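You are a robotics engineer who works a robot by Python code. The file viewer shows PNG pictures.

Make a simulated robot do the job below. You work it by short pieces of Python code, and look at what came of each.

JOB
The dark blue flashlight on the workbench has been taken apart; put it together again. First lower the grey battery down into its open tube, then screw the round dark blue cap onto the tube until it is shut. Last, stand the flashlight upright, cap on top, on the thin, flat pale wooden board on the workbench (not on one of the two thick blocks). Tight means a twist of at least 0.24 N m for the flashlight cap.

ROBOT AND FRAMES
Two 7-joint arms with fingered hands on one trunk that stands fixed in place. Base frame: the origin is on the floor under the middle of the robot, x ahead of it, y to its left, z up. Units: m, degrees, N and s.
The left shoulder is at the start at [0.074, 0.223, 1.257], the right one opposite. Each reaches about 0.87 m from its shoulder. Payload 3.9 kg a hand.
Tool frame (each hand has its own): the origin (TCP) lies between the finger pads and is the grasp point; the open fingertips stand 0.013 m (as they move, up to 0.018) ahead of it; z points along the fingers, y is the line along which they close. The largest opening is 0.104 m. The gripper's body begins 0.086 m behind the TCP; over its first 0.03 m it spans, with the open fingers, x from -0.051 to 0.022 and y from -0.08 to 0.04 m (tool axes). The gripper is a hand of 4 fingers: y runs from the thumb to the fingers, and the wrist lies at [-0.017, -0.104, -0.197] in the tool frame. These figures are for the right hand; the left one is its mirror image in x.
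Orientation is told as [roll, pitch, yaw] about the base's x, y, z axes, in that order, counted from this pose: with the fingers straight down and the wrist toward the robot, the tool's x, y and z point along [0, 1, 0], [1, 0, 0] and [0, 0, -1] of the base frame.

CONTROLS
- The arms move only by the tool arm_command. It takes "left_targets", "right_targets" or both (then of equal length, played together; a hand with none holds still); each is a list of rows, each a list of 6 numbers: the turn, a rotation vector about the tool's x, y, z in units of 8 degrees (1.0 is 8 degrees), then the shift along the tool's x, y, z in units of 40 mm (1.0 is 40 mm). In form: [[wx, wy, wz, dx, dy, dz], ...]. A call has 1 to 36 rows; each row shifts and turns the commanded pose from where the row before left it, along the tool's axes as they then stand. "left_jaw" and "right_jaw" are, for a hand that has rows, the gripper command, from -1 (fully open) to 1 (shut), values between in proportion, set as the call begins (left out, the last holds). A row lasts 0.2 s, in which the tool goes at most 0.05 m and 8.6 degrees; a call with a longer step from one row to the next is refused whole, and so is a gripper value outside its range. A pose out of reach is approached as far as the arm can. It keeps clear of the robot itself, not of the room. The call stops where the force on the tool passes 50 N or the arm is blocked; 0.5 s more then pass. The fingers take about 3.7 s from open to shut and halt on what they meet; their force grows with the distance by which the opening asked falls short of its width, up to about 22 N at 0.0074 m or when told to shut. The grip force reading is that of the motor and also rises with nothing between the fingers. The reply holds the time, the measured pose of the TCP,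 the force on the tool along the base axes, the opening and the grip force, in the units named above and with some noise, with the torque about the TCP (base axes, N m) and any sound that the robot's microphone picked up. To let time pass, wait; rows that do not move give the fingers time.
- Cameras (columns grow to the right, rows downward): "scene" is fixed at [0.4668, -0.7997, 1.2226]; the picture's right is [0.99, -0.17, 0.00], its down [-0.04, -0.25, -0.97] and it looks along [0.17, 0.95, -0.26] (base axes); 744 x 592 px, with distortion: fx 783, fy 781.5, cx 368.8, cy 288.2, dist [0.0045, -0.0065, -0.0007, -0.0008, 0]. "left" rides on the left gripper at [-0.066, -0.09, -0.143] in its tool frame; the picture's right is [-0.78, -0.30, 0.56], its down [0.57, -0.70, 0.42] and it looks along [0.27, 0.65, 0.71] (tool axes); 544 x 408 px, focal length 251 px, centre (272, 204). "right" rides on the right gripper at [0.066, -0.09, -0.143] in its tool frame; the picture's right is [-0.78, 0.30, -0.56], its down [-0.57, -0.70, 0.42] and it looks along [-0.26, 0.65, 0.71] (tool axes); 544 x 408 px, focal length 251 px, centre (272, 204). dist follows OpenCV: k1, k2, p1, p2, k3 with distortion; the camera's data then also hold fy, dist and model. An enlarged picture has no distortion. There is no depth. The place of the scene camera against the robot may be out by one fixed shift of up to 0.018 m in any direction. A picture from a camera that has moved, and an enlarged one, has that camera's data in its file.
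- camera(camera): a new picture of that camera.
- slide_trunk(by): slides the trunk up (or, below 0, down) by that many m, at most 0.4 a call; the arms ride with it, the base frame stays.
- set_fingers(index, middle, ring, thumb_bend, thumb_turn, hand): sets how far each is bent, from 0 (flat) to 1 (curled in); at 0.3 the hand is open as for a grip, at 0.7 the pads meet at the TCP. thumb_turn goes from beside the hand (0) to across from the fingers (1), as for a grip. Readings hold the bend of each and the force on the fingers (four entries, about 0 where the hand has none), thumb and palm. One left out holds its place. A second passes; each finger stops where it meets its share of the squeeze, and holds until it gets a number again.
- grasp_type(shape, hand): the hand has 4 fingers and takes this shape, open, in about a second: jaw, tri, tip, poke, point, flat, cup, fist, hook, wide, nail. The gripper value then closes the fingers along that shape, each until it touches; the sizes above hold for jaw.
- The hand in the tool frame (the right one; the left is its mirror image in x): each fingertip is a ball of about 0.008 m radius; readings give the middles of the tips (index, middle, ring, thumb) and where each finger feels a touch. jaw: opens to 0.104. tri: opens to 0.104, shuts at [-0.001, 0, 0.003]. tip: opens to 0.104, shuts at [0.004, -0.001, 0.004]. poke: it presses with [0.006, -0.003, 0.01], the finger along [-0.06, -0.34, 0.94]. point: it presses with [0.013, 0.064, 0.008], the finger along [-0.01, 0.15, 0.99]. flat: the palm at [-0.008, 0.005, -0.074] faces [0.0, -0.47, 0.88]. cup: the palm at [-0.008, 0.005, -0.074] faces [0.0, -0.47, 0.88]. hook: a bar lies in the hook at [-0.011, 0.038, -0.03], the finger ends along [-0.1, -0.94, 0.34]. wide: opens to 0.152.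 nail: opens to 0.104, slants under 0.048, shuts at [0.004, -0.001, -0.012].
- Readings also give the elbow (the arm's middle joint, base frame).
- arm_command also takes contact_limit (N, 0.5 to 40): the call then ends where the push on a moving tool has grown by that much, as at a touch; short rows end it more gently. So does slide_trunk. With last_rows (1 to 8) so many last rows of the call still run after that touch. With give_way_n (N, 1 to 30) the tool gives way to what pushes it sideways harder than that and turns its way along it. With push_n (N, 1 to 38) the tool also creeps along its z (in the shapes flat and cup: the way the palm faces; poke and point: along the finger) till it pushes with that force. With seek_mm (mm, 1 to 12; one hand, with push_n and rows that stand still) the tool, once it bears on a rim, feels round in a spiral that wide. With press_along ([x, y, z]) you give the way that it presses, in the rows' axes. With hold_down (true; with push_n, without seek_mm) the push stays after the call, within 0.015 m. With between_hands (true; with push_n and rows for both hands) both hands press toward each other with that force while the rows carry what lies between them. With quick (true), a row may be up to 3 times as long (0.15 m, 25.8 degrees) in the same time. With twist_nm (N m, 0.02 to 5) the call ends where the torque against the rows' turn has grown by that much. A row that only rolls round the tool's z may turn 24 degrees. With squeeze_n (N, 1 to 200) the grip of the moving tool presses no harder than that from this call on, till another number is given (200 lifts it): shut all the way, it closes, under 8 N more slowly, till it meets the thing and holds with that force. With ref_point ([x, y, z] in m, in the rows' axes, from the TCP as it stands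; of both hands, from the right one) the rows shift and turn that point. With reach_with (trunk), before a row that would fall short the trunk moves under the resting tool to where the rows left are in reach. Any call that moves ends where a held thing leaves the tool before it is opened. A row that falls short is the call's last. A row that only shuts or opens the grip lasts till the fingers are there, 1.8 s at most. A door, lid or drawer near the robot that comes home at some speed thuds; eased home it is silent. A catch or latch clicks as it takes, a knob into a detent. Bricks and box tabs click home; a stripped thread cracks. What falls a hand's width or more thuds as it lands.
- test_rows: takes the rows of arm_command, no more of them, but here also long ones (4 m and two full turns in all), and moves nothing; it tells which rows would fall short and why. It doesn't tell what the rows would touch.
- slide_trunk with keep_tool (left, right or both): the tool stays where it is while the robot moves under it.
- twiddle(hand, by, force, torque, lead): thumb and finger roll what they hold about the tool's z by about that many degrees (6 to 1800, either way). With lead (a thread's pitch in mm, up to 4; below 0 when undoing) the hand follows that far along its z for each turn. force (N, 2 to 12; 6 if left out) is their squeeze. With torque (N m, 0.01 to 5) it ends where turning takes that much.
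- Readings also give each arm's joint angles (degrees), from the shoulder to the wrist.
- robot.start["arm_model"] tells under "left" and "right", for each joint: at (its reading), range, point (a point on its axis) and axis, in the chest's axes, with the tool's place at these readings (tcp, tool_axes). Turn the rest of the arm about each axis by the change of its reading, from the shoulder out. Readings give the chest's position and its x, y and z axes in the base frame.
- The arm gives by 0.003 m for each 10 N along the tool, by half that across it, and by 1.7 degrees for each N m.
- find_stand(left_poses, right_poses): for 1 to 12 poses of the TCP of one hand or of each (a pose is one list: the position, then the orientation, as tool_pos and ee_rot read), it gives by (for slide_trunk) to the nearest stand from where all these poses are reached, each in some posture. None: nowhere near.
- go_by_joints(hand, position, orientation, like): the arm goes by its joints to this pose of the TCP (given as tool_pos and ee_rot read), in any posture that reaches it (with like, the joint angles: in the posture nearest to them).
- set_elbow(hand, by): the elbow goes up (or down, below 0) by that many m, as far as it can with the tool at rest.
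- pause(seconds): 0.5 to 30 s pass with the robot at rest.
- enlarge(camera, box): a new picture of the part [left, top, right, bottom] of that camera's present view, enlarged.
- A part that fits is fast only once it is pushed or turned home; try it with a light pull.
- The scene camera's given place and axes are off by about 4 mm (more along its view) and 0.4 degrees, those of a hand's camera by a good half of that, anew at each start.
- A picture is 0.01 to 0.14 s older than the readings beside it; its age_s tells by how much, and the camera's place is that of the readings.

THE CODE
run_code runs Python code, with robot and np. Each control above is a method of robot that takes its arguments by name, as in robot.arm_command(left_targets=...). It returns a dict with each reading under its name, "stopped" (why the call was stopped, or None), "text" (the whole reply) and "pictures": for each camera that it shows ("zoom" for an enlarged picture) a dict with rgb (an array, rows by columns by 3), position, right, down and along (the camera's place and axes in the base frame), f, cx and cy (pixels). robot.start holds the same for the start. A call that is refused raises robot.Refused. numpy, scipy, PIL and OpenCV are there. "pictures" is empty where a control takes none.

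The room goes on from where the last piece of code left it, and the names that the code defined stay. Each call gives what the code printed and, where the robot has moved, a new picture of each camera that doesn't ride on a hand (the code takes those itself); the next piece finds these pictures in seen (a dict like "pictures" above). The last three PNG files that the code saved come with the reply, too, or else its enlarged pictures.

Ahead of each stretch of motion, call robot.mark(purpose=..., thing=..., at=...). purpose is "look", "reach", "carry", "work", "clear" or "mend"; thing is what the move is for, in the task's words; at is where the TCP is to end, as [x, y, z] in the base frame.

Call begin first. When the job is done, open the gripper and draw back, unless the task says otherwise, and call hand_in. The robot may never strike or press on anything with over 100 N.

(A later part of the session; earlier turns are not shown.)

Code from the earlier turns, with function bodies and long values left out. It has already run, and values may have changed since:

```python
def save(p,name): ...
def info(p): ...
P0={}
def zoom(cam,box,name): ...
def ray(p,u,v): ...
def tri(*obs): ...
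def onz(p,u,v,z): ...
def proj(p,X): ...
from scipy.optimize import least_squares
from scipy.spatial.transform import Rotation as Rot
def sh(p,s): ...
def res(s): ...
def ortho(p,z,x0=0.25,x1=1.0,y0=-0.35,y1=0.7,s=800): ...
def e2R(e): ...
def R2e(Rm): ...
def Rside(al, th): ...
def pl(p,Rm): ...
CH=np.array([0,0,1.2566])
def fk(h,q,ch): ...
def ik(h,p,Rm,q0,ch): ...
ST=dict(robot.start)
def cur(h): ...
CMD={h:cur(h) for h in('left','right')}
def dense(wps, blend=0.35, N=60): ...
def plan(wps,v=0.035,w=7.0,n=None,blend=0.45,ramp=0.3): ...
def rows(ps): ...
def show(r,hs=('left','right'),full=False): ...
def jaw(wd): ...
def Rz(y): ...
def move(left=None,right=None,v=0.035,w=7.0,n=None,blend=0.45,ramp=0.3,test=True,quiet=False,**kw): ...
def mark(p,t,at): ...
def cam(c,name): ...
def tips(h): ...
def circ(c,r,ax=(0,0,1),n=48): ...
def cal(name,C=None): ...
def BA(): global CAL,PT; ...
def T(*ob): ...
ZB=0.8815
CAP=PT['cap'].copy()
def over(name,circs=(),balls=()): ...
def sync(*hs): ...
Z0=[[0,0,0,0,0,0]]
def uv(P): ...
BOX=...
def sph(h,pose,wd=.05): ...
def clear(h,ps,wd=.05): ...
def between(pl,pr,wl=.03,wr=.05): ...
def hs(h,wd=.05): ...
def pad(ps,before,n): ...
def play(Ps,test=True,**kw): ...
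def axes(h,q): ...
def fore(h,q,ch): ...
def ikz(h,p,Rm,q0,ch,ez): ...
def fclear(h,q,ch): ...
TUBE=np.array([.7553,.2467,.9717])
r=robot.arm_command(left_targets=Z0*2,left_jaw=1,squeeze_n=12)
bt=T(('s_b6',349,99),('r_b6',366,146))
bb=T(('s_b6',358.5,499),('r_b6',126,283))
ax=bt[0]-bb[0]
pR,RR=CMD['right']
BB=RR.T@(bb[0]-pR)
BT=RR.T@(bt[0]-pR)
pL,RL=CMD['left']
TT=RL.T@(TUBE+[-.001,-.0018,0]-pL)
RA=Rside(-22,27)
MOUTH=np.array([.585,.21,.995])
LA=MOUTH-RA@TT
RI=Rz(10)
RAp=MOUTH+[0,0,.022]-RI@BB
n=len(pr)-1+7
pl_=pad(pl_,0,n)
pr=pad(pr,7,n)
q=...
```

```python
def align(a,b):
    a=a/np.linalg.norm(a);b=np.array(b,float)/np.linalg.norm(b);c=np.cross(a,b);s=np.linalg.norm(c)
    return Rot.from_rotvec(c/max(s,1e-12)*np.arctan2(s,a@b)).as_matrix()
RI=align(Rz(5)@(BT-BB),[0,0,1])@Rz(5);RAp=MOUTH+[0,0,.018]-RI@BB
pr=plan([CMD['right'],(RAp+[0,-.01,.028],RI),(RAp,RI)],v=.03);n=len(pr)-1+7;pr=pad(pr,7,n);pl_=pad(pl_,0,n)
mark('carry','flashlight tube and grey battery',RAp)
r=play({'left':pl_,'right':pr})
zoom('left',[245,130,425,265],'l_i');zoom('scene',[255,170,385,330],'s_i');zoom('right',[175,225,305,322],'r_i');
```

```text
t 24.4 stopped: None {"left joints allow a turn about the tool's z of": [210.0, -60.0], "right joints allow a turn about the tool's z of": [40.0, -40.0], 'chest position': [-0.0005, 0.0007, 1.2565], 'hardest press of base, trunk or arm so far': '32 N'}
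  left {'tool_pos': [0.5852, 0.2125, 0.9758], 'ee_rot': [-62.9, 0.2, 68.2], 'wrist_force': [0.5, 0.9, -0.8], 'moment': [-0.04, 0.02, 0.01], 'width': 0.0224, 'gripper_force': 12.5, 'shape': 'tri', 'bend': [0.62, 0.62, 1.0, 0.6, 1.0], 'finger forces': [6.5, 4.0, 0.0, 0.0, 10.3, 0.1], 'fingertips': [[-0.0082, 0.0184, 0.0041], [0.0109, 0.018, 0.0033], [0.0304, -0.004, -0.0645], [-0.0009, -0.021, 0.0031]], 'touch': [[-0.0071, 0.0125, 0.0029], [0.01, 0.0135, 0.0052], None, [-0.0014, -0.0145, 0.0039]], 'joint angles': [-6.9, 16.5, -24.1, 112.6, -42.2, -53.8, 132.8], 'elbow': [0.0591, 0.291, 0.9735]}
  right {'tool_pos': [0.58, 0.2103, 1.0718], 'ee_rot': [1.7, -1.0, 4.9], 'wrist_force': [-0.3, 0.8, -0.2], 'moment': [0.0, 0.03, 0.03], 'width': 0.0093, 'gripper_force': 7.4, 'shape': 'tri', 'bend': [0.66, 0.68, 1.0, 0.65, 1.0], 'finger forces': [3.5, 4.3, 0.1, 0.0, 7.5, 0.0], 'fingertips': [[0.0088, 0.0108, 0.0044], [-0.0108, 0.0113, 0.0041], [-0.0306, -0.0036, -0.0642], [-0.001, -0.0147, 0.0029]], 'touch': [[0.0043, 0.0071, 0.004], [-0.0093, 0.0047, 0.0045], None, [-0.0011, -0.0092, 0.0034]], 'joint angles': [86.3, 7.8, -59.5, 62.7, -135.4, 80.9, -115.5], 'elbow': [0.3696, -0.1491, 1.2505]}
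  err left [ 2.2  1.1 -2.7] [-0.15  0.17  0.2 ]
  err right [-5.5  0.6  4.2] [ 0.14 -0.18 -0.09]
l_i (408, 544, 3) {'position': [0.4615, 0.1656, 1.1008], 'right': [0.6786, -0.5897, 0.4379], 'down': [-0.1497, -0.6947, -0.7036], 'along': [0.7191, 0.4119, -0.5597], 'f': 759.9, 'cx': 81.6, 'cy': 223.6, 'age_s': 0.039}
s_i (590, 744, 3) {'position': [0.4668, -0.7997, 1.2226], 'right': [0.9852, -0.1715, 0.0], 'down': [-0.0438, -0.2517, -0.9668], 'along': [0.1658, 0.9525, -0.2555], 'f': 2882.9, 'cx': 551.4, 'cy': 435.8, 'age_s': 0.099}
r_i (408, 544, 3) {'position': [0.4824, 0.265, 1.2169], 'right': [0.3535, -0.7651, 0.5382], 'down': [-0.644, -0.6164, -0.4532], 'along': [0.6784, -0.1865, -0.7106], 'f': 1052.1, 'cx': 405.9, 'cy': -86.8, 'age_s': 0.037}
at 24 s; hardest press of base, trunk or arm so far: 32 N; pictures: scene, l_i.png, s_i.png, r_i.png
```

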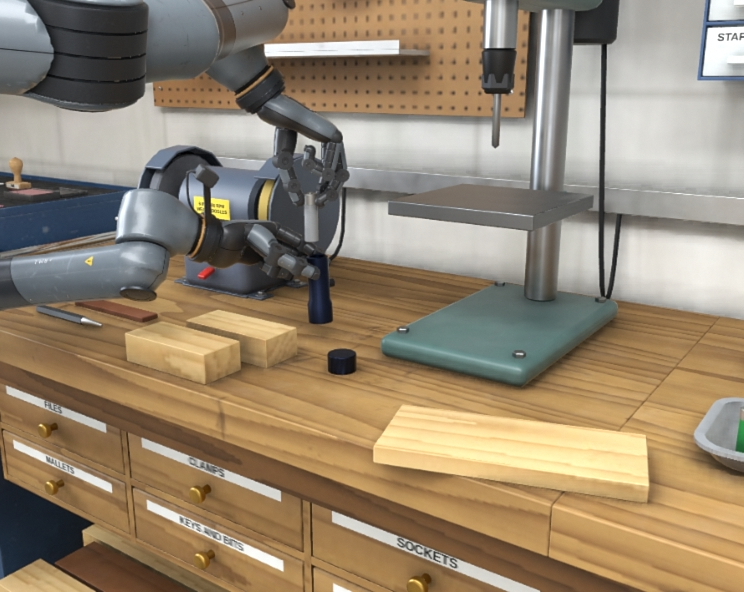

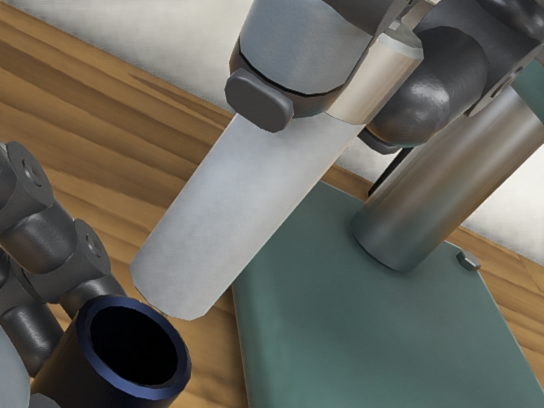

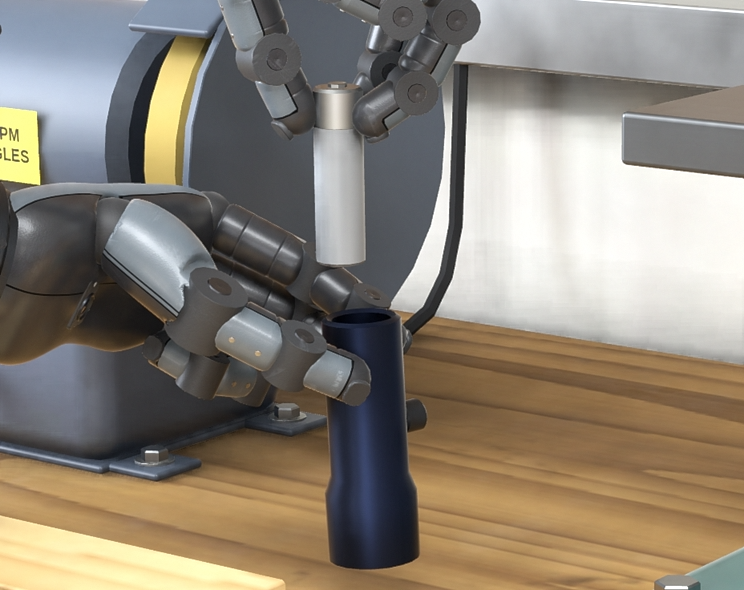

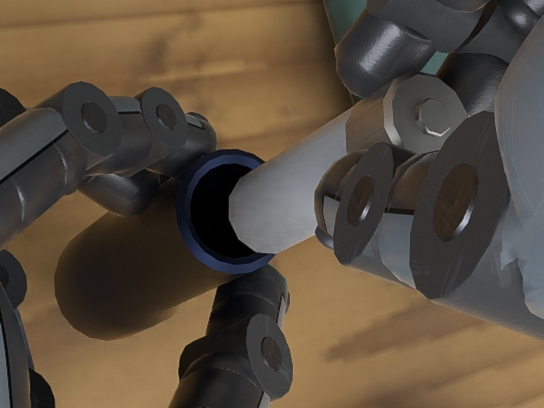

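```python
def fitcyl(c0,ax0,centre_obs,sil,ends=()):
    # c: centre of the reference end; sil: (picture,u,v,radius) outline points; ends: (picture,u,v,along) centres of other sections
    def f(x):
        c=x[:3];a=np.array([x[3],x[4],1.]);a/=np.linalg.norm(a);out=[]
        for n,u,v in centre_obs:
            o_,d=ray(cal(n),u,v);out+=list(np.cross(c-o_,d))
        for n,u,v,s in ends:
            o_,d=ray(cal(n),u,v);out+=list(np.cross(c+a*s-o_,d)*.5)
        for n,u,v,r_ in sil:
            o_,d=ray(cal(n),u,v);nn=np.cross(d,a);out.append(abs((c-o_)@nn)/np.linalg.norm(nn)-r_)
        return np.array(out)*1000
    s=least_squares(f,np.r_[c0,ax0]);a=np.array([s.x[3],s.x[4],1.]);print(s.x[:3].round(4),np.degrees(s.x[3:]).round(2),'res',s.fun.round(1));return s.x[:3],a/np.linalg.norm(a)
tc,ta=fitcyl(MOUTH,[0,0],[('s_i',362,319),('l_i',135,345),('r_i',236,207)],[('s_i',329,555,.017),('s_i',420,550,.017),('s_i',330,470,.0145),('s_i',408,465,.0145),('l_i',33,383,.0145),('r_i',150,208,.0145),('r_i',195,297,.0145)],[('r_i',110,281,-.09)])
bc,ba=fitcyl(MOUTH+[0,0,.02],[0,0],[('s_i',341,258),('l_i',170,285),('r_i',268,212)],[('l_i',236,114,.009),('l_i',359,133,.009),('l_i',138,253,.009),('l_i',208,311,.009)],[('s_i',337,83,.0632),('r_i',434,116,.0632)])
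```

```text
[0.5871 0.2103 0.9935] [-1.65  1.23] res [-0.2  0.   0.   0.2 -0.2  0.2  0.3 -0.3  0.2  1.   0.2  0.3 -0.5 -0.1
 -0.1 -0.5  0.3 -2.4 -1. ]
[0.58   0.2099 1.0162] [-0.05 -0.32] res [-0.2  0.   0.1  0.2 -0.4  0.  -0.1  0.2 -0.1 -0.3  0.   0.1  0.1 -0.
  0.1 -0.2 -0.1 -0.2 -0.3]
at 24 s; hardest press of base, trunk or arm so far: 32 N; pictures: none, as the robot has not moved
```

```python
sync('right');pR,RR=CMD['right'];BB=RR.T@(bc-pR)
RI=align(ba,ta)@RR;tgt=tc+ta*.006-RI@BB
mark('carry','grey battery into the tube',tc+ta*.016)
r=move(right=[(tgt,RI)],n=4)
zoom('left',[245,165,385,270],'l_i');zoom('scene',[270,180,370,290],'s_i');zoom('right',[175,225,305,322],'r_i');
```

```text
t 25.6 stopped: None {"right joints allow a turn about the tool's z of": [30.0, -40.0], 'chest position': [-0.0005, 0.0007, 1.257], 'hardest press of base, trunk or arm so far': '32 N'}
  right {'tool_pos': [0.5852, 0.213, 1.0551], 'ee_rot': [0.0, -1.9, 4.9], 'wrist_force': [-0.2, -0.4, -0.2], 'moment': [-0.02, 0.01, 0.0], 'width': 0.0078, 'gripper_force': 8.1, 'shape': 'tri', 'bend': [0.67, 0.66, 1.0, 0.65, 1.0], 'finger forces': [4.0, 3.7, 0.1, 0.0, 7.0, 0.0], 'fingertips': [[0.0078, 0.0114, 0.0044], [-0.011, 0.0121, 0.0051], [-0.0306, -0.0036, -0.0642], [-0.0007, -0.015, 0.0025]], 'touch': [[0.0037, 0.0065, 0.0044], [-0.0093, 0.0068, 0.0042], None, [-0.0021, -0.0095, 0.0026]], 'joint angles': [87.9, 6.6, -64.0, 59.9, -134.3, 78.4, -114.3], 'elbow': [0.3697, -0.1394, 1.2539]}
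  err right [-0.2  0.6  0. ] [-0.06  0.55 -0.04] n 4
l_i (408, 544, 3) {'position': [0.4616, 0.1655, 1.1007], 'right': [0.6786, -0.5899, 0.4377], 'down': [-0.1498, -0.6944, -0.7038], 'along': [0.7191, 0.412, -0.5596], 'f': 977.0, 'cx': 104.9, 'cy': 151.5, 'age_s': 0.041}
s_i (590, 744, 3) {'position': [0.4668, -0.7997, 1.2226], 'right': [0.9852, -0.1715, 0.0], 'down': [-0.0438, -0.2517, -0.9668], 'along': [0.1658, 0.9525, -0.2555], 'f': 4192.1, 'cx': 632.9, 'cy': 580.1, 'age_s': 0.067}
r_i (408, 544, 3) {'position': [0.4841, 0.2708, 1.1948], 'right': [0.3415, -0.7489, 0.5679], 'down': [-0.6363, -0.6289, -0.4468], 'along': [0.6917, -0.2087, -0.6913], 'f': 1052.1, 'cx': 405.9, 'cy': -86.8, 'age_s': 0.039}
at 26 s; hardest press of base, trunk or arm so far: 32 N; pictures: scene, l_i.png, s_i.png, r_i.png
```

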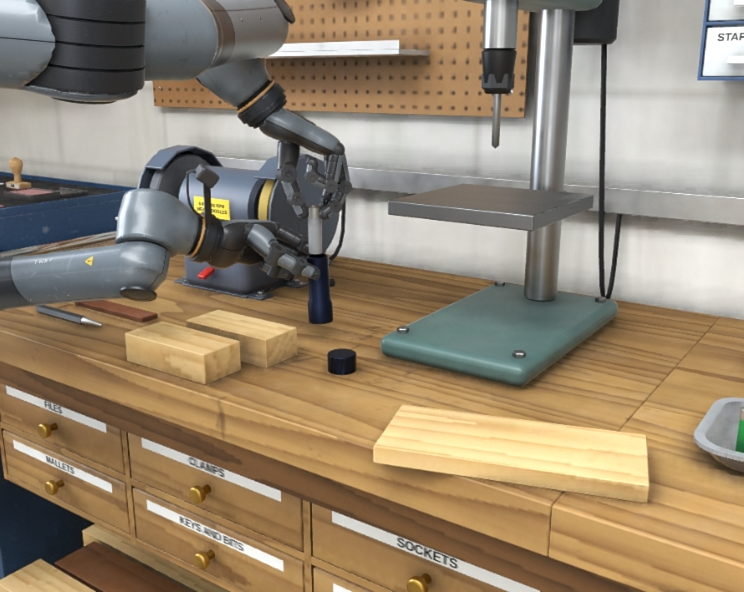

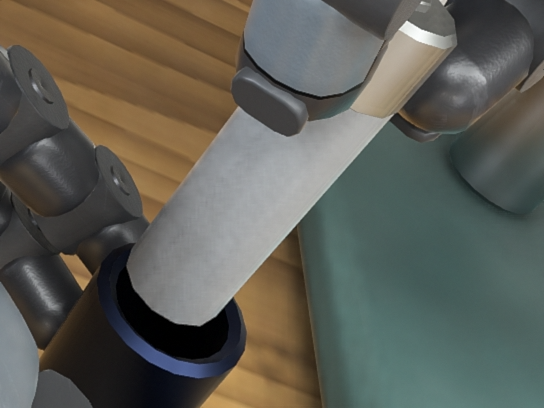

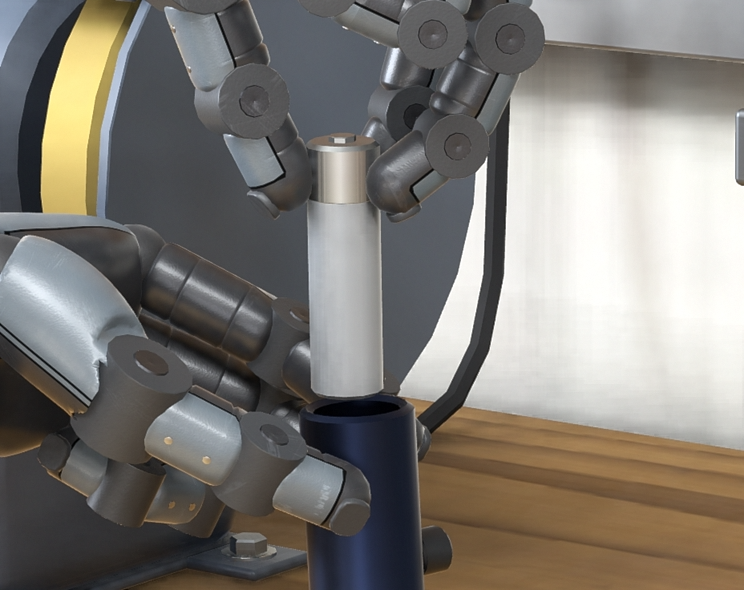

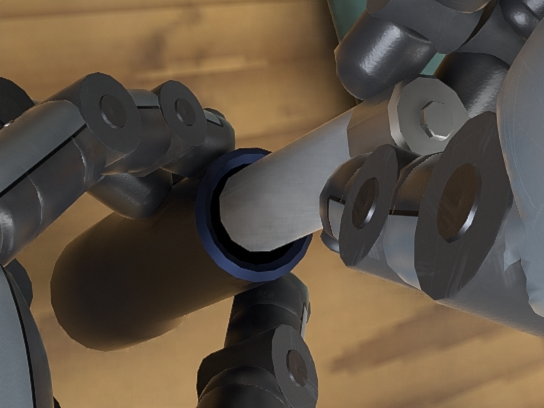

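```python
tc2=T(('s_i',357.5,408),('l_i',170,306),('r_i',256,213));print(tc2)
bc,ba=fitcyl(MOUTH+[0,0,.006],[0,0],[('s_i',347,386),('l_i',180,282),('r_i',259,210)],[('l_i',238,109,.009),('l_i',390,121,.009),('l_i',136,244,.009),('l_i',222,312,.009)],[('s_i',343,135,.0632),('r_i',437,118,.0632)])
print(bc-tc2[0])
```

```text
(array([0.5865, 0.2106, 0.9937]), [0.0007, 0.0004, 0.0008])
[0.5846 0.2118 0.9993] [-0.21 -1.23] res [-0.1 -0.  -0.2  0.1 -1.  -0.3  0.   0.8 -0.2 -0.3 -0.  -0.2  0.3  0.5
  0.  -0.2  0.   0.2 -0.3]
[-0.00189257  0.00123779  0.00558779]
at 26 s; hardest press of base, trunk or arm so far: 32 N; pictures: none, as the robot has not moved
```

```python
sync('right');pR,RR=CMD['right'];am=(ta+ba)/2
p1=pR+[.0021,-.001,-.001]
ps=[(pR,RR),((pR+p1)/2,RR),(p1,RR)]+[(p1-am*s,RR) for s in(.002,.005,.009,.014,.019,.024,.029,.034,.038,.042,.044)]
r=play({'right':ps},contact_limit=3)
zoom('left',[245,165,385,270],'l_i');zoom('scene',[270,200,370,330],'s_i');zoom('right',[175,225,305,322],'r_i');
```

```text
t 28.6 stopped: None {"right joints allow a turn about the tool's z of": [30.0, -40.0], 'chest position': [-0.0004, 0.0008, 1.2569], 'hardest press of base, trunk or arm so far': '32 N'}
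  right {'tool_pos': [0.5888, 0.2116, 1.0103], 'ee_rot': [0.0, -1.9, 4.9], 'wrist_force': [-0.7, -0.1, -1.0], 'moment': [0.0, 0.03, -0.01], 'width': 0.0094, 'gripper_force': 7.5, 'shape': 'tri', 'bend': [0.67, 0.68, 1.0, 0.64, 1.0], 'finger forces': [3.7, 3.9, 0.0, 0.0, 6.9, 0.0], 'fingertips': [[0.0078, 0.0114, 0.0044], [-0.0107, 0.0102, 0.0047], [-0.0306, -0.0036, -0.0642], [0.0003, -0.0161, 0.0013]], 'touch': [[0.004, 0.0056, 0.0035], [-0.0086, 0.0067, 0.0045], None, [-0.0016, -0.0086, 0.0028]], 'joint angles': [84.9, 5.2, -67.1, 58.0, -136.2, 74.3, -112.8], 'elbow': [0.3671, -0.1371, 1.2377]}
  err right [ 0.8 -0.4  0.2] [0. 0. 0.]
l_i (408, 544, 3) {'position': [0.4616, 0.1656, 1.1008], 'right': [0.6787, -0.5897, 0.4378], 'down': [-0.1498, -0.6947, -0.7035], 'along': [0.719, 0.4119, -0.5598], 'f': 977.0, 'cx': 104.9, 'cy': 151.5, 'age_s': 0.02}
s_i (590, 744, 3) {'position': [0.4668, -0.7997, 1.2226], 'right': [0.9852, -0.1715, 0.0], 'down': [-0.0438, -0.2517, -0.9668], 'along': [0.1658, 0.9525, -0.2555], 'f': 3549.0, 'cx': 593.1, 'cy': 400.2, 'age_s': 0.113}
r_i (408, 544, 3) {'position': [0.4888, 0.2699, 1.1508], 'right': [0.3417, -0.7495, 0.5671], 'down': [-0.6356, -0.6288, -0.448], 'along': [0.6922, -0.2073, -0.6912], 'f': 1052.1, 'cx': 405.9, 'cy': -86.8, 'age_s': 0.051}
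at 29 s; hardest press of base, trunk or arm so far: 32 N; pictures: scene, l_i.png, s_i.png, r_i.png
```

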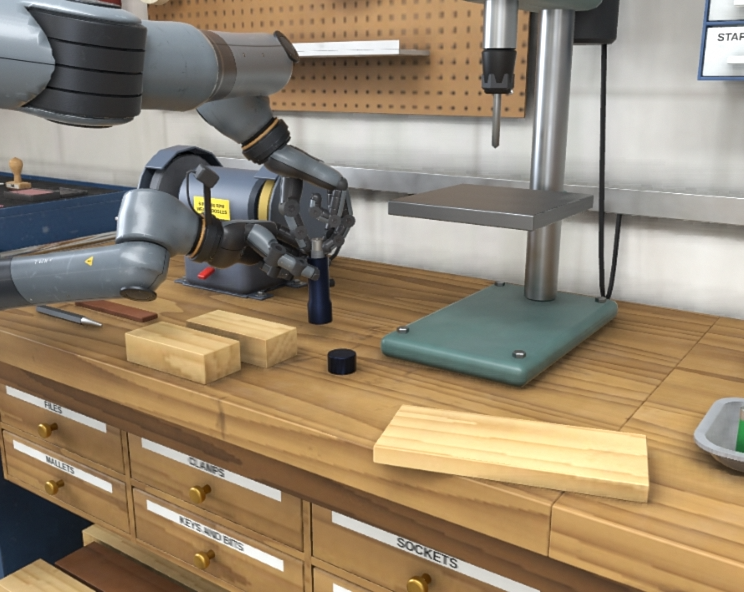

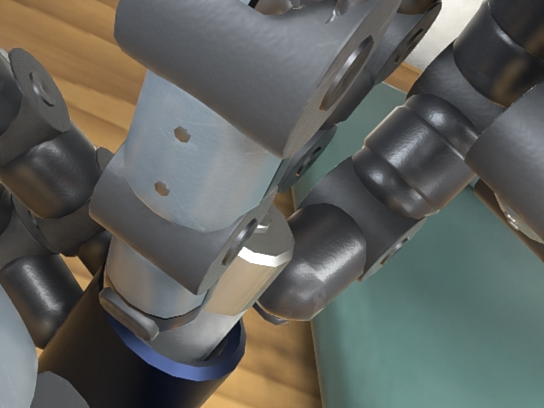

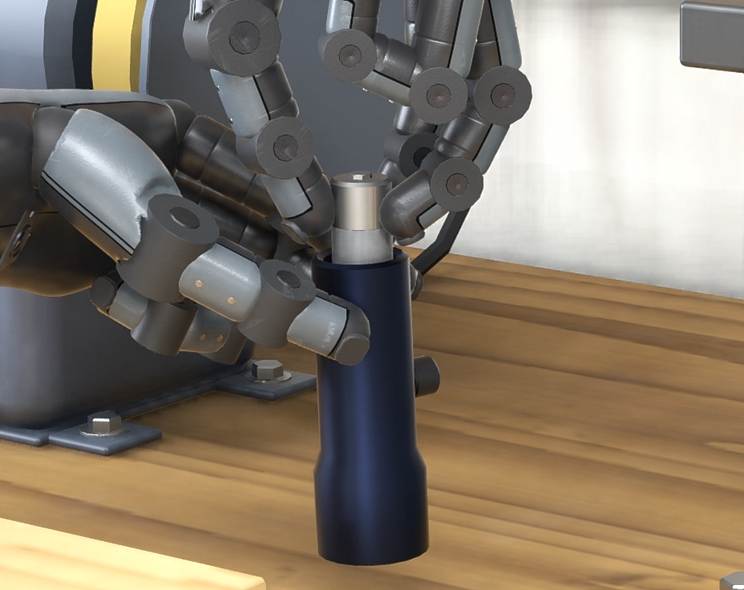

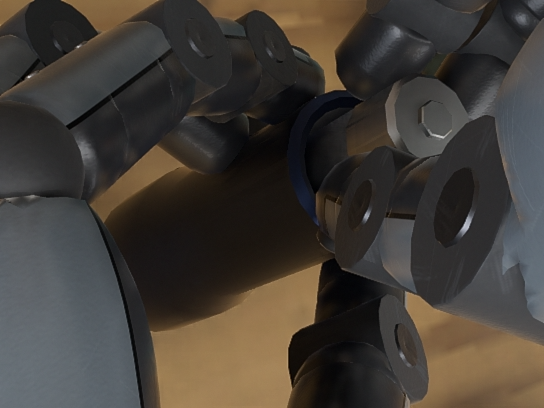

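```python
mark('clear','grey battery',cur('right')[0])
r=robot.arm_command(right_targets=Z0*2,right_jaw=jaw(0.024));show(r)
zoom('left',[245,165,385,270],'l_i');zoom('scene',[270,200,370,330],'s_i');zoom('right',[175,225,305,322],'r_i');
```

```text
t 30.2 stopped: None {"right joints allow a turn about the tool's z of": [30.0, -40.0], 'chest position': [-0.0003, 0.0008, 1.2569], 'hardest press of base, trunk or arm so far': '32 N'}
  left {'tool_pos': [0.5854, 0.2125, 0.9756], 'ee_rot': [-62.9, 0.2, 68.2], 'wrist_force': [-0.4, 0.6, -1.1], 'mean force': [-0.09, 0.08, -0.84], 'moment': [0.02, -0.01, -0.03], 'width': 0.0218, 'gripper_force': 12.0, 'shape': 'tri', 'bend': [0.62, 0.62, 1.0, 0.6, 1.0], 'finger forces': [6.1, 4.2, 0.0, 0.0, 10.2, 0.1], 'fingertips': [[-0.0082, 0.0184, 0.0041], [0.0112, 0.0189, 0.004], [0.0304, -0.004, -0.0645], [-0.0002, -0.0211, 0.0033]], 'touch': [[-0.0072, 0.0124, 0.0028], [0.01, 0.014, 0.0064], None, [-0.0008, -0.0148, 0.0034]], 'joint angles': [-6.9, 16.5, -24.2, 112.6, -42.3, -53.8, 132.9], 'elbow': [0.0591, 0.291, 0.9735]}
  right {'tool_pos': [0.5887, 0.2117, 1.0105], 'ee_rot': [0.0, -1.9, 4.9], 'wrist_force': [0.2, -0.7, 0.0], 'mean force': [0.18, -0.16, -0.23], 'moment': [0.03, 0.01, -0.03], 'width': 0.0249, 'gripper_force': 0.0, 'shape': 'tri', 'bend': [0.61, 0.6, 0.95, 0.6, 1.0], 'finger forces': [0.0, 0.0, 0.1, 0.0, 0.0, 0.0], 'fingertips': [[0.0087, 0.0204, 0.0043], [-0.0112, 0.0196, 0.0031], [-0.0305, -0.007, -0.0542], [-0.0005, -0.0208, 0.0027]], 'joint angles': [84.9, 5.2, -67.1, 58.0, -136.2, 74.3, -112.8], 'elbow': [0.3686, -0.1422, 1.2358]}
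l_i (408, 544, 3) {'position': [0.4617, 0.1656, 1.1007], 'right': [0.6787, -0.5897, 0.4378], 'down': [-0.1499, -0.6947, -0.7035], 'along': [0.719, 0.4119, -0.5599], 'f': 977.0, 'cx': 104.9, 'cy': 151.5, 'age_s': 0.035}
s_i (590, 744, 3) {'position': [0.4668, -0.7997, 1.2226], 'right': [0.9852, -0.1715, 0.0], 'down': [-0.0438, -0.2517, -0.9668], 'along': [0.1658, 0.9525, -0.2555], 'f': 3549.0, 'cx': 593.1, 'cy': 400.2, 'age_s': 0.061}
r_i (408, 544, 3) {'position': [0.4888, 0.2699, 1.151], 'right': [0.3419, -0.7495, 0.5669], 'down': [-0.6355, -0.6288, -0.4481], 'along': [0.6923, -0.207, -0.6913], 'f': 1052.1, 'cx': 405.9, 'cy': -86.8, 'age_s': 0.033}
at 30 s; hardest press of base, trunk or arm so far: 32 N; pictures: scene, l_i.png, s_i.png, r_i.png
```

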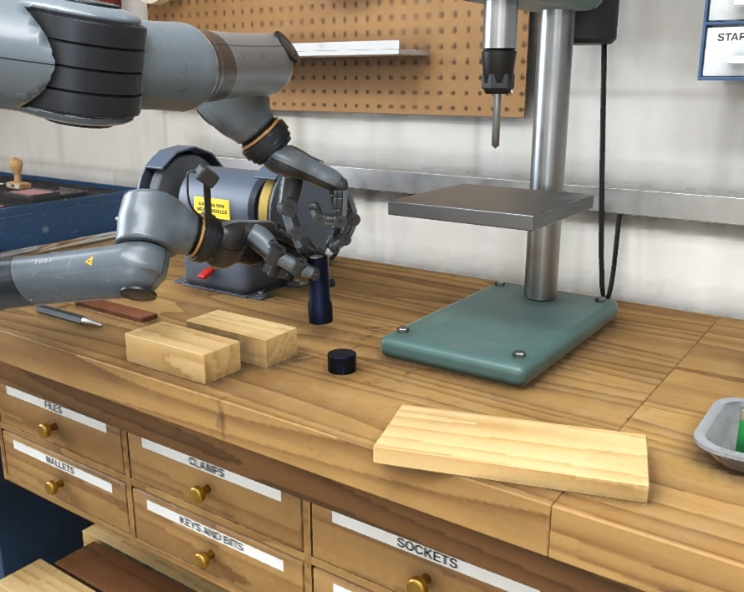

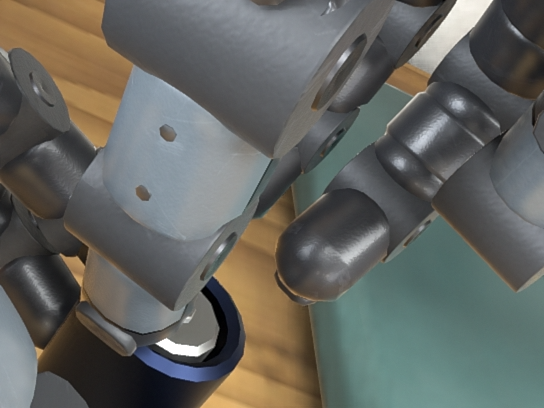

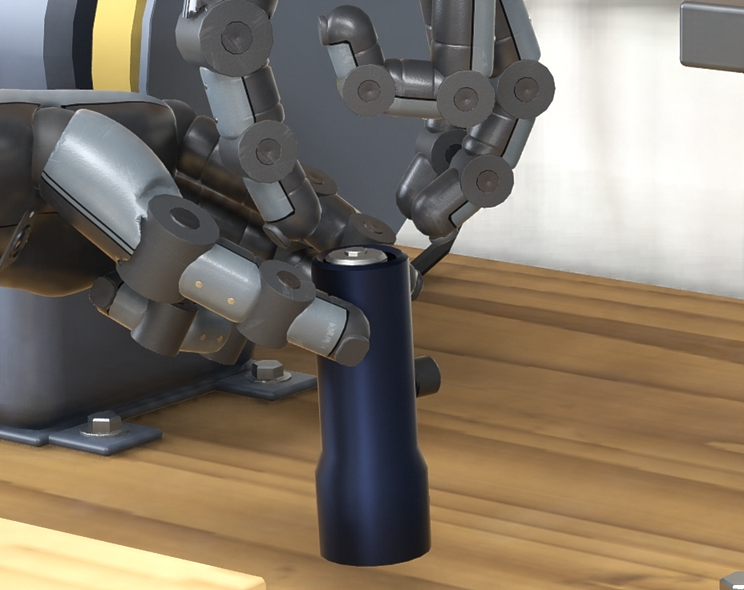

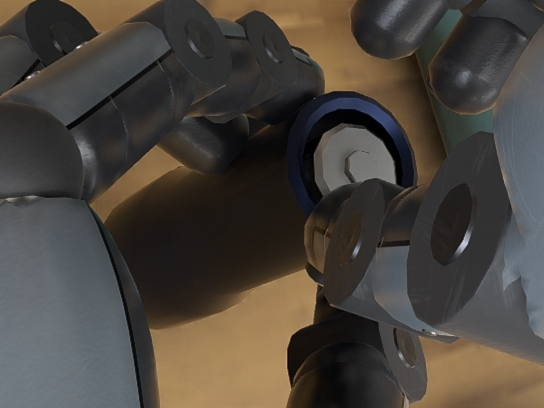

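```python
sync('left','right')
def allsph(h,ps,wd,q): 
    c,r_=sph(h,ps,wd);e,s=fore(h,q,CH);return np.r_[c,e],np.r_[r_,s]
def check(Ps,wd,ez={}):
    q={h:np.array(ST[h+'_joint angles']) for h in Ps};res={};bw=(9,)
    for i in range(len(Ps['left'])):
        Sx={}
        for h in Ps:
            if h in ez: q[h],e,pts=ikz(h,*Ps[h][i],q[h],CH,ez[h])
            else: q[h],e,pts=ik(h,*Ps[h][i],q[h],CH)
            Sx[h]=allsph(h,Ps[h][i],wd[h],q[h]);c=uv(Sx[h][0])
            for k,(lo,hi) in BOX.items():
                d=np.linalg.norm(c-np.clip(c,lo,hi),axis=1)-Sx[h][1]
                if d.min()<.05:res[h[0]+'-'+k]=min(res.get(h[0]+'-'+k,(9,)),(round(float(d.min()),3),i,int(d.argmin())))
        (c,r_),(e,s)=Sx['left'],Sx['right'];d=np.linalg.norm(c[:,None]-e[None],axis=2)-r_[:,None]-s[None]
        if i>=2 or len(Ps['left'])<3:bw=min(bw,(round(float(d.min()),3),i,tuple(int(x) for x in np.unravel_index(d.argmin(),d.shape))))
    return res,bw,{h:q[h].round().tolist() for h in q}
pR,RR=CMD['right']
for y in(15,25,35):
    Rw=[(pR+[0,-.005,.045],Rz(8)),([.575,.07,1.03],Rz(y)),(CAP+[-.003,-.002,.04],Rz(y)),(CAP+[0,0,-.004],Rz(y))]
    pr=plan([CMD['right']]+Rw,v=.025)
    print(y,check({'left':pad([CMD['left']],0,len(pr)-1),'right':pr},{'left':.023,'right':.05}))
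print(uv(T(('s_bolt',24,290),('r_bolt',60,355))[0]))
```

```text
15 ({'l-rest': (0.03, 0, 10), 'l-blocks': (0.045, 0, 24), 'l-bench': (0.049, 0, 29), 'r-table': (0.011, 7, 5), 'r-dbase': (0.008, 16, 2), 'r-blocks': (0.037, 15, 16), 'r-bench': (0.005, 17, 0)}, (-0.014, 12, (22, 22)), {'left': [-8.0, 10.0, -21.0, 112.0, -43.0, -51.0, 127.0], 'right': [82.0, 27.0, -91.0, 73.0, -124.0, 49.0, -114.0]})
25 ({'l-rest': (0.03, 0, 10), 'l-blocks': (0.045, 0, 24), 'l-bench': (0.049, 0, 29), 'r-table': (0.011, 8, 5), 'r-dbase': (0.007, 16, 2), 'r-bench': (0.005, 17, 0), 'r-blocks': (0.043, 16, 16)}, (0.002, 12, (22, 22)), {'left': [-8.0, 10.0, -21.0, 112.0, -43.0, -51.0, 127.0], 'right': [80.0, 29.0, -90.0, 73.0, -120.0, 43.0, -128.0]})
35 ({'l-rest': (0.03, 0, 10), 'l-blocks': (0.045, 0, 24), 'l-bench': (0.049, 0, 29), 'r-table': (0.013, 8, 5), 'r-dbase': (0.009, 16, 2), 'r-bench': (0.005, 17, 0)}, (0.007, 2, (17, 15)), {'left': [-8.0, 10.0, -21.0, 112.0, -43.0, -51.0, 127.0], 'right': [78.0, 30.0, -89.0, 71.0, -112.0, 38.0, -146.0]})
[ 0.5436944 -0.3787971  0.8965   ]
at 30 s; hardest press of base, trunk or arm so far: 32 N; pictures: none, as the robot has not moved
```

```python
RC=Rz(35)
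Rw=[(pR+[0,-.005,.05],Rz(10)),([.56,.055,1.045],RC),(CAP+[-.004,-.002,.03],RC)]
pr=plan([CMD['right']]+Rw,v=.032)
print(len(pr),check({'left':pad([CMD['left']],0,len(pr)-1),'right':pr},{'left':.023,'right':.052}))
mark('reach','dark blue cap',CAP-[0,0,.004])
r=play({'right':pr},right_jaw=jaw(.052))
zoom('right',[195,190,355,330],'r_c');zoom('scene',[285,280,405,385],'s_c')
for nm in('r_c','s_c'): over(nm,[circ(CAP,.0175)],tips('right')[[0,1,3]])
```

```text
14 ({'l-rest': (0.03, 0, 10), 'l-blocks': (0.045, 0, 24), 'l-bench': (0.049, 0, 29), 'r-table': (0.021, 6, 5), 'r-dbase': (0.026, 13, 2), 'r-bench': (0.039, 13, 0)}, (0.009, 2, (17, 15)), {'left': [-8.0, 11.0, -21.0, 112.0, -43.0, -51.0, 128.0], 'right': [78.0, 34.0, -84.0, 76.0, -112.0, 42.0, -146.0]})
t 33.1 stopped: None {"right joints allow a turn about the tool's z of": [110.0, -10.0], 'chest position': [-0.0003, 0.0008, 1.2572], 'hardest press of base, trunk or arm so far': '32 N'}
  right {'tool_pos': [0.5982, 0.0781, 0.9333], 'ee_rot': [-0.2, -0.2, 35.0], 'wrist_force': [0.2, -0.2, -0.4], 'moment': [-0.01, 0.0, 0.0], 'width': 0.051, 'gripper_force': 0.0, 'shape': 'tri', 'bend': [0.51, 0.5, 0.95, 0.51, 1.0], 'finger forces': [0.0, 0.0, 0.1, 0.0, 0.0, 0.0], 'fingertips': [[0.0101, 0.0332, 0.004], [-0.0114, 0.0339, 0.0037], [-0.0305, -0.007, -0.0542], [-0.0007, -0.0355, 0.0028]], 'joint angles': [66.4, 31.5, -67.4, 76.8, -123.0, 51.2, -152.6], 'elbow': [0.3536, -0.2944, 1.1818]}
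  err right [2.  0.7 0.8] [-0.05 -0.28 -0.  ]
r_c (408, 544, 3) {'position': [0.4834, 0.0807, 1.0754], 'right': [0.6859, -0.4651, 0.5597], 'down': [-0.2452, -0.8718, -0.4241], 'along': [0.6852, 0.1535, -0.712], 'f': 732.7, 'cx': 263.3, 'cy': 40.8, 'age_s': 0.045}
s_c (590, 744, 3) {'position': [0.4668, -0.7997, 1.2226], 'right': [0.9852, -0.1715, 0.0], 'down': [-0.0438, -0.2517, -0.9668], 'along': [0.1658, 0.9525, -0.2555], 'f': 4391.9, 'cx': 505.5, 'cy': 45.8, 'age_s': 0.074}
at 33 s; hardest press of base, trunk or arm so far: 32 N; pictures: scene, r_c.png, s_c.png
```

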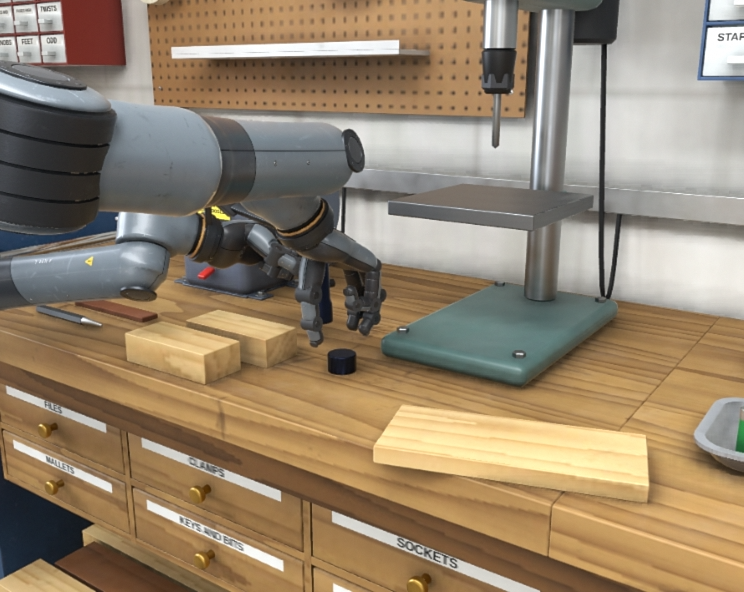

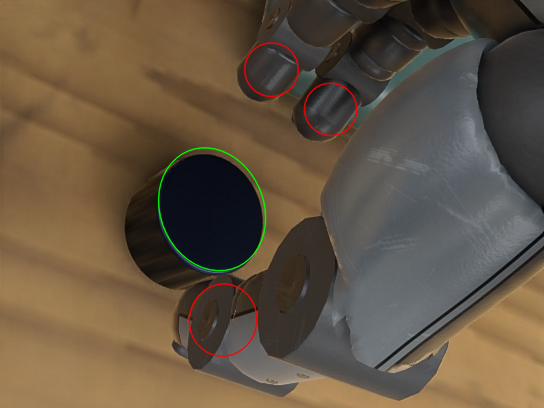

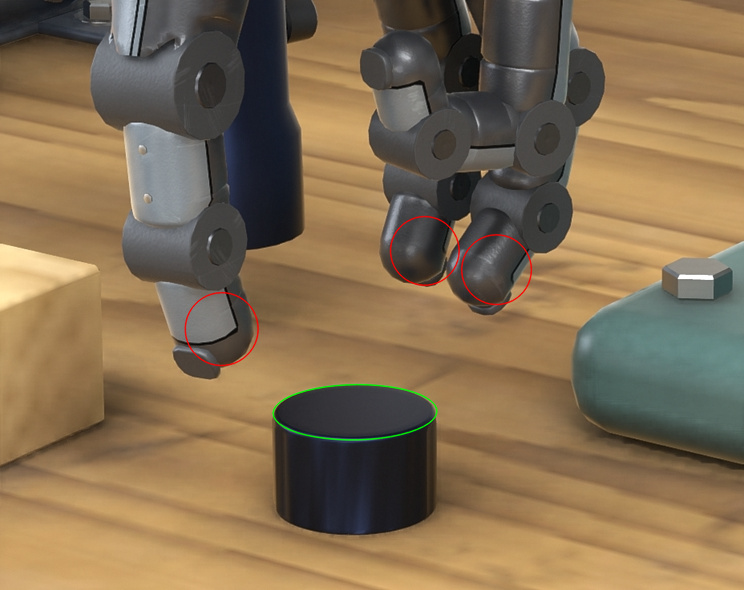

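```python
sync('right');pR,RR=CMD['right']
r=move(right=[(pR+[.003,.0004,-.034],RC)],v=.014,quiet=True)
r=robot.arm_command(right_targets=Z0*2,right_jaw=1,squeeze_n=14);show(r,('right',))
zoom('right',[205,185,345,325],'r_c');zoom('scene',[285,300,405,400],'s_c')
for nm in('r_c','s_c'): over(nm,[circ(CAP,.0175),circ(CAP-[0,0,.021],.0175)])
```

```text
t 34.4 stopped: None {"right joints allow a turn about the tool's z of": [100.0, -10.0], 'chest position': [-0.0003, 0.0008, 1.2572], 'hardest press of base, trunk or arm so far': '32 N'}
  err right [-1.3 -2.6 -1.7] [-0.13 -0.34 -0.  ] n 4
t 36.5 stopped: None {"right joints allow a turn about the tool's z of": [100.0, -10.0], 'chest position': [-0.0003, 0.0007, 1.2572], 'hardest press of base, trunk or arm so far': '32 N'}
  right {'tool_pos': [0.5999, 0.0759, 0.8978], 'ee_rot': [-0.3, -0.2, 35.0], 'wrist_force': [0.1, -0.4, 0.4], 'mean force': [0.01, 0.07, 0.0], 'moment': [-0.03, -0.02, -0.02], 'width': 0.0276, 'gripper_force': 13.8, 'shape': 'tri', 'bend': [0.6, 0.61, 1.0, 0.6, 1.0], 'finger forces': [5.7, 7.4, 0.0, 0.1, 12.9, 0.1], 'fingertips': [[0.0087, 0.0215, 0.0033], [-0.0105, 0.0197, 0.0039], [-0.03, -0.007, -0.0607], [-0.0003, -0.0221, 0.0037]], 'touch': [[0.0072, 0.0161, 0.0026], [-0.009, 0.0169, 0.0033], None, [-0.0006, -0.0156, 0.003]], 'joint angles': [64.5, 29.4, -69.1, 73.1, -124.5, 47.5, -153.2], 'elbow': [0.354, -0.2853, 1.1682]}
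r_c (408, 544, 3) {'position': [0.4869, 0.0805, 1.0416], 'right': [0.6838, -0.4675, 0.5602], 'down': [-0.2448, -0.8703, -0.4274], 'along': [0.6874, 0.1552, -0.7096], 'f': 732.7, 'cx': 263.3, 'cy': 55.4, 'age_s': 0.024}
s_c (590, 744, 3) {'position': [0.4668, -0.7997, 1.2226], 'right': [0.9852, -0.1715, 0.0], 'down': [-0.0438, -0.2517, -0.9668], 'along': [0.1658, 0.9525, -0.2555], 'f': 4607.8, 'cx': 512.0, 'cy': -69.4, 'age_s': 0.086}
at 36 s; hardest press of base, trunk or arm so far: 32 N; pictures: scene, r_c.png, s_c.png
```

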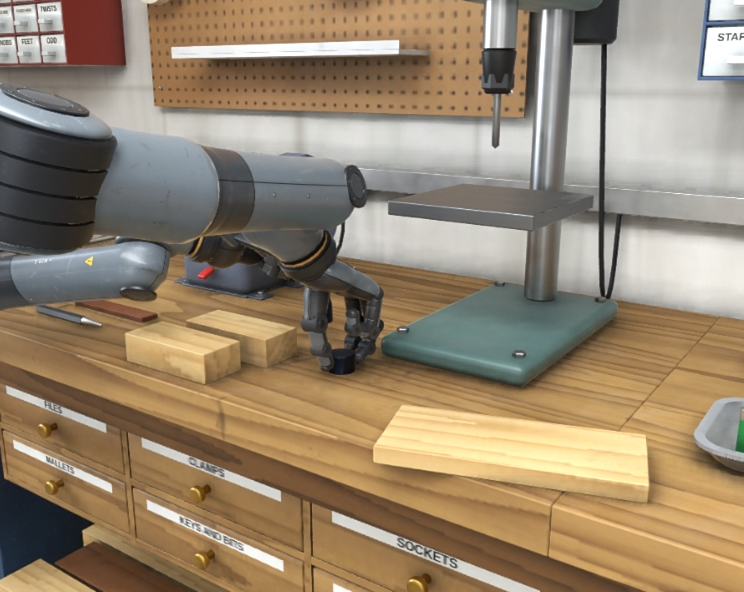

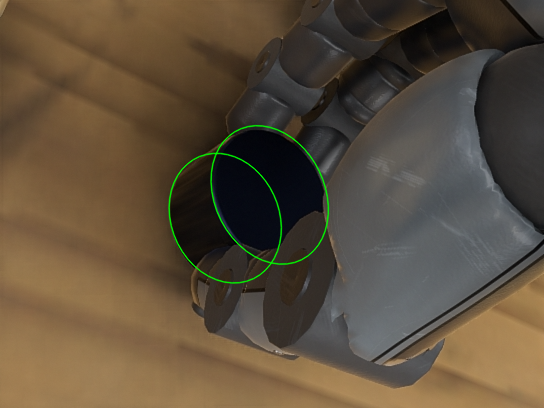

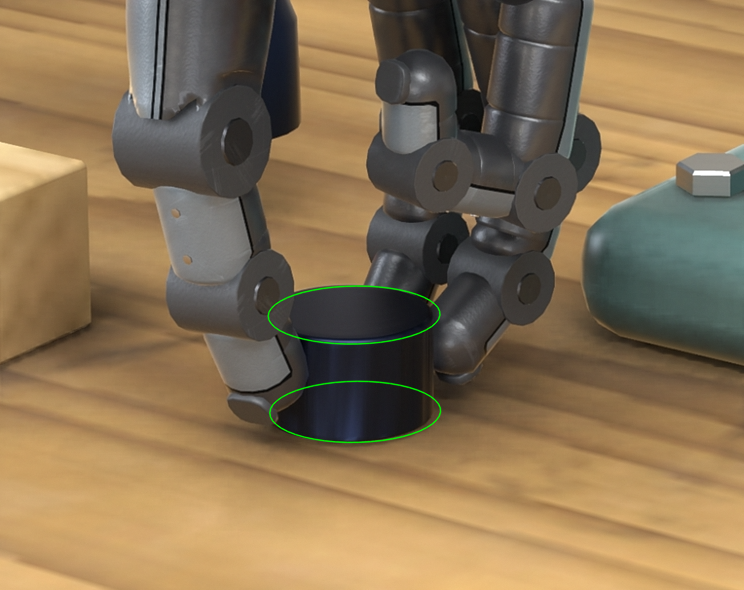

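```python
def campose(h):
    p=robot.camera(camera=h)['pictures'][h];p0=P0[h];M=np.array([p['right'],p['down'],p['along']]).T;M0=np.array([p0['right'],p0['down'],p0['along']]).T
    Rm=Rot.from_matrix(M@M0.T@e2R(robot.start[h+'_ee_rot'])).as_matrix();off=np.array([.066 if h=='right' else -.066,-.09,-.143])
    return np.array(p['position'])-Rm@off,Rm
for h in('left','right'):print(cur(h)[0],campose(h)[0].round(4),R2e(campose(h)[1]).round(1))
sync('left','right');pL,RL=CMD['left'];pR,RR=CMD['right']
ta=np.array([np.radians(-2.1),np.radians(1.0),1]);ta/=np.linalg.norm(ta)
TT=RL.T@(np.array([.5868,.2105,.9936])-pL);TA=RL.T@ta
CC=RR.T@(np.array([.599,.0787,.9025])-pR);print(TT,CC)
B=np.array([.592,-.012,ZB]);H=.0902
RB=Rside(-34,27);RB=align(RB@TA,[0,0,1])@RB;LB=B+[0,0,H]-RB@TT
Lw=[(pL+[0,-.04,.024],RL),(LB+[0,.07,.044],RB),(LB+[0,0,.008],RB)]
RH=Rz(28);Rw=[(pR+[-.008,-.008,.04],RR),([.578,-.015,1.0],RH),(B+[0,0,.165],RH)]
pl_=plan([CMD['left']]+Lw,v=.028);pr=plan([CMD['right']]+Rw,v=.03)
n=len(pl_)-1+4;pl_=pad(pl_,4,n);pr=pad(pr,0,n)
print(n,check({'left':pl_,'right':pr},{'left':.023,'right':.028}))
print('tube-right',min(float((np.linalg.norm(sph('right',b,.028)[0]-(a[0]+a[1]@TT),axis=1)-sph('right',b,.028)[1]).min())-.015 for a,b in zip(pl_,pr)))
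RB2=Rside(-15,21);LB2=B+[0,0,.045]-RB2@[0,0,.002]
print(check({'left':[(LB,RB),(LB2,RB2)],'right':[pr[-1]]*2},{'left':.045,'right':.028}))
ys=(28,0,-30,-60,-90,-100)
ext=[(LB,RB),(LB2,RB2)]+[(LB2,RB2)]*len(ys);exr=[pr[-1]]*2+[(B+[0,0,.09],Rz(y)) for y in ys]
print(check({'left':ext,'right':exr},{'left':.023,'right':.045}))
print(robot.test_rows(left_targets=rows(pl_+ext),right_targets=rows(pr+exr))['text'])
```

```text
[0.5854 0.2125 0.9756] [0.5853 0.2127 0.9766] [-62.8   0.   68.1]
[0.5999 0.0759 0.8978] [0.5996 0.0776 0.8995] [-0.2 -0.4 34.7]
[-0.01695008 -0.00139988 -0.00637927] [ 0.00278521  0.00088518 -0.00471159]
16 ({'l-rest': (0.03, 0, 10), 'l-blocks': (0.045, 0, 24), 'l-bench': (0.049, 0, 29), 'r-dbase': (0.016, 0, 4), 'r-bench': (0.004, 0, 15)}, (0.014, 12, (22, 22)), {'left': [5.0, 2.0, -42.0, 96.0, -52.0, -59.0, 135.0], 'right': [83.0, 54.0, -78.0, 93.0, -106.0, 52.0, -145.0]})
tube-right 0.027521946814943132
({'l-blocks': (0.023, 1, 13), 'l-bench': (0.015, 1, 6)}, (0.051, 0, (17, 15)), {'left': [10.0, -4.0, -46.0, 77.0, -70.0, -72.0, 166.0], 'right': [72.0, 51.0, -63.0, 93.0, -113.0, 60.0, -149.0]})
({'l-blocks': (0.023, 1, 13), 'l-bench': (0.015, 1, 6), 'r-table': (0.014, 7, 22)}, (0.008, 6, (2, 15)), {'left': [10.0, -3.0, -47.0, 77.0, -69.0, -73.0, 166.0], 'right': [84.0, 9.0, -74.0, 38.0, -117.0, 113.0, -39.0]})
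every row is in reach
left fingertips at the last pose, as now bent (base frame): [[0.6, 0.003, 0.933], [0.594, 0.006, 0.915], [0.52, 0.002, 0.921], [0.587, -0.034, 0.926]]
right fingertips at the last pose, as now bent (base frame): [[0.597, -0.034, 0.97], [0.577, -0.028, 0.969], [0.564, 0.001, 1.034], [0.596, 0.011, 0.97]]
at 36 s; hardest press of base, trunk or arm so far: 32 N; pictures: scene
```

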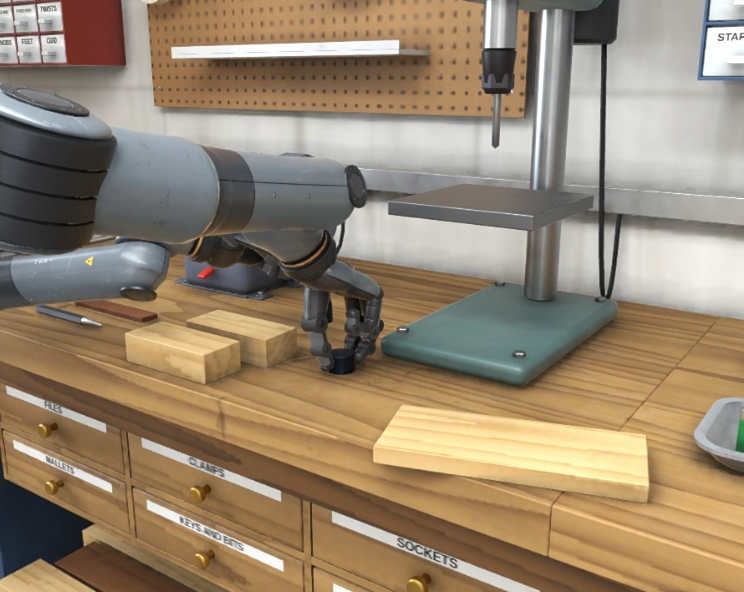

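```python
Rw=[(pR+[-.008,-.008,.04],RR),([.578,-.015,1.01],RH),(B+[0,0,.172],RH)]
pr=pad(plan([CMD['right']]+Rw,v=.03),0,n)
mark('carry','flashlight tube and dark blue cap',LB)
r=play({'left':pl_,'right':pr})
print(fclear('left',np.array(ST['left_joint angles']),CH))
zoom('left',[245,130,425,265],'l_i');zoom('scene',[280,215,420,415],'s_i');zoom('right',[175,205,325,325],'r_i');
```

```text
t 40.2 stopped: None {"left joints allow a turn about the tool's z of": [230.0, -30.0], "right joints allow a turn about the tool's z of": [150.0, -10.0], 'chest position': [-0.0003, 0.0006, 1.257], 'hardest press of base, trunk or arm so far': '32 N'}
  left {'tool_pos': [0.589, -0.0112, 0.9608], 'ee_rot': [-60.7, -0.2, 56.0], 'wrist_force': [0.6, 0.0, -1.1], 'moment': [0.0, 0.0, 0.03], 'width': 0.0218, 'gripper_force': 11.8, 'shape': 'tri', 'bend': [0.62, 0.62, 1.0, 0.6, 1.0], 'finger forces': [6.4, 3.7, 0.1, 0.0, 10.1, 0.1], 'fingertips': [[-0.0082, 0.0184, 0.0041], [0.0112, 0.0189, 0.004], [0.0304, -0.004, -0.0645], [-0.0002, -0.0208, 0.0028]], 'touch': [[-0.0073, 0.0137, 0.0031], [0.0096, 0.0135, 0.0068], None, [-0.001, -0.0152, 0.0043]], 'joint angles': [12.2, 10.6, -49.3, 97.2, -45.3, -66.1, 142.4], 'elbow': [0.1525, 0.2485, 0.9789]}
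  right {'tool_pos': [0.5915, -0.0101, 1.053], 'ee_rot': [0.2, 0.2, 27.8], 'wrist_force': [0.2, -0.8, -1.2], 'moment': [0.02, -0.01, 0.0], 'width': 0.0272, 'gripper_force': 14.0, 'shape': 'tri', 'bend': [0.6, 0.6, 1.0, 0.6, 1.0], 'finger forces': [5.8, 7.3, 0.0, 0.1, 12.8, 0.0], 'fingertips': [[0.0091, 0.0209, 0.0034], [-0.0105, 0.0197, 0.0039], [-0.0295, -0.0053, -0.0623], [-0.0003, -0.0221, 0.0037]], 'touch': [[0.007, 0.0157, 0.0028], [-0.0088, 0.0164, 0.0036], None, [-0.001, -0.0161, 0.0034]], 'joint angles': [70.5, 50.3, -59.9, 92.8, -113.5, 62.6, -149.3], 'elbow': [0.3358, -0.3702, 1.2421]}
  err left [-1.5 -1.9 -1. ] [ 0.14 -0.24 -0.  ]
  err right [-0.5  1.9 -0.5] [ 0.08  0.27 -0.2 ]
{'bench': (0.04, 8)}
l_i (408, 544, 3) {'position': [0.4618, -0.0341, 1.0893], 'right': [0.5509, -0.7321, 0.4006], 'down': [-0.3177, -0.6278, -0.7106], 'along': [0.7718, 0.2642, -0.5785], 'f': 759.9, 'cx': 81.6, 'cy': 223.6, 'age_s': 0.021}
s_i (590, 744, 3) {'position': [0.4668, -0.7997, 1.2226], 'right': [0.9852, -0.1715, 0.0], 'down': [-0.0438, -0.2517, -0.9668], 'along': [0.1658, 0.9525, -0.2555], 'f': 2304.9, 'cx': 427.1, 'cy': 215.9, 'age_s': 0.115}
r_i (408, 544, 3) {'position': [0.4827, 0.0064, 1.1986], 'right': [0.6263, -0.5494, 0.5531], 'down': [-0.3556, -0.8327, -0.4245], 'along': [0.6938, 0.0692, -0.7168], 'f': 854.8, 'cx': 346.8, 'cy': -3.4, 'age_s': 0.053}
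at 40 s; hardest press of base, trunk or arm so far: 32 N; pictures: scene, l_i.png, s_i.png, r_i.png
```

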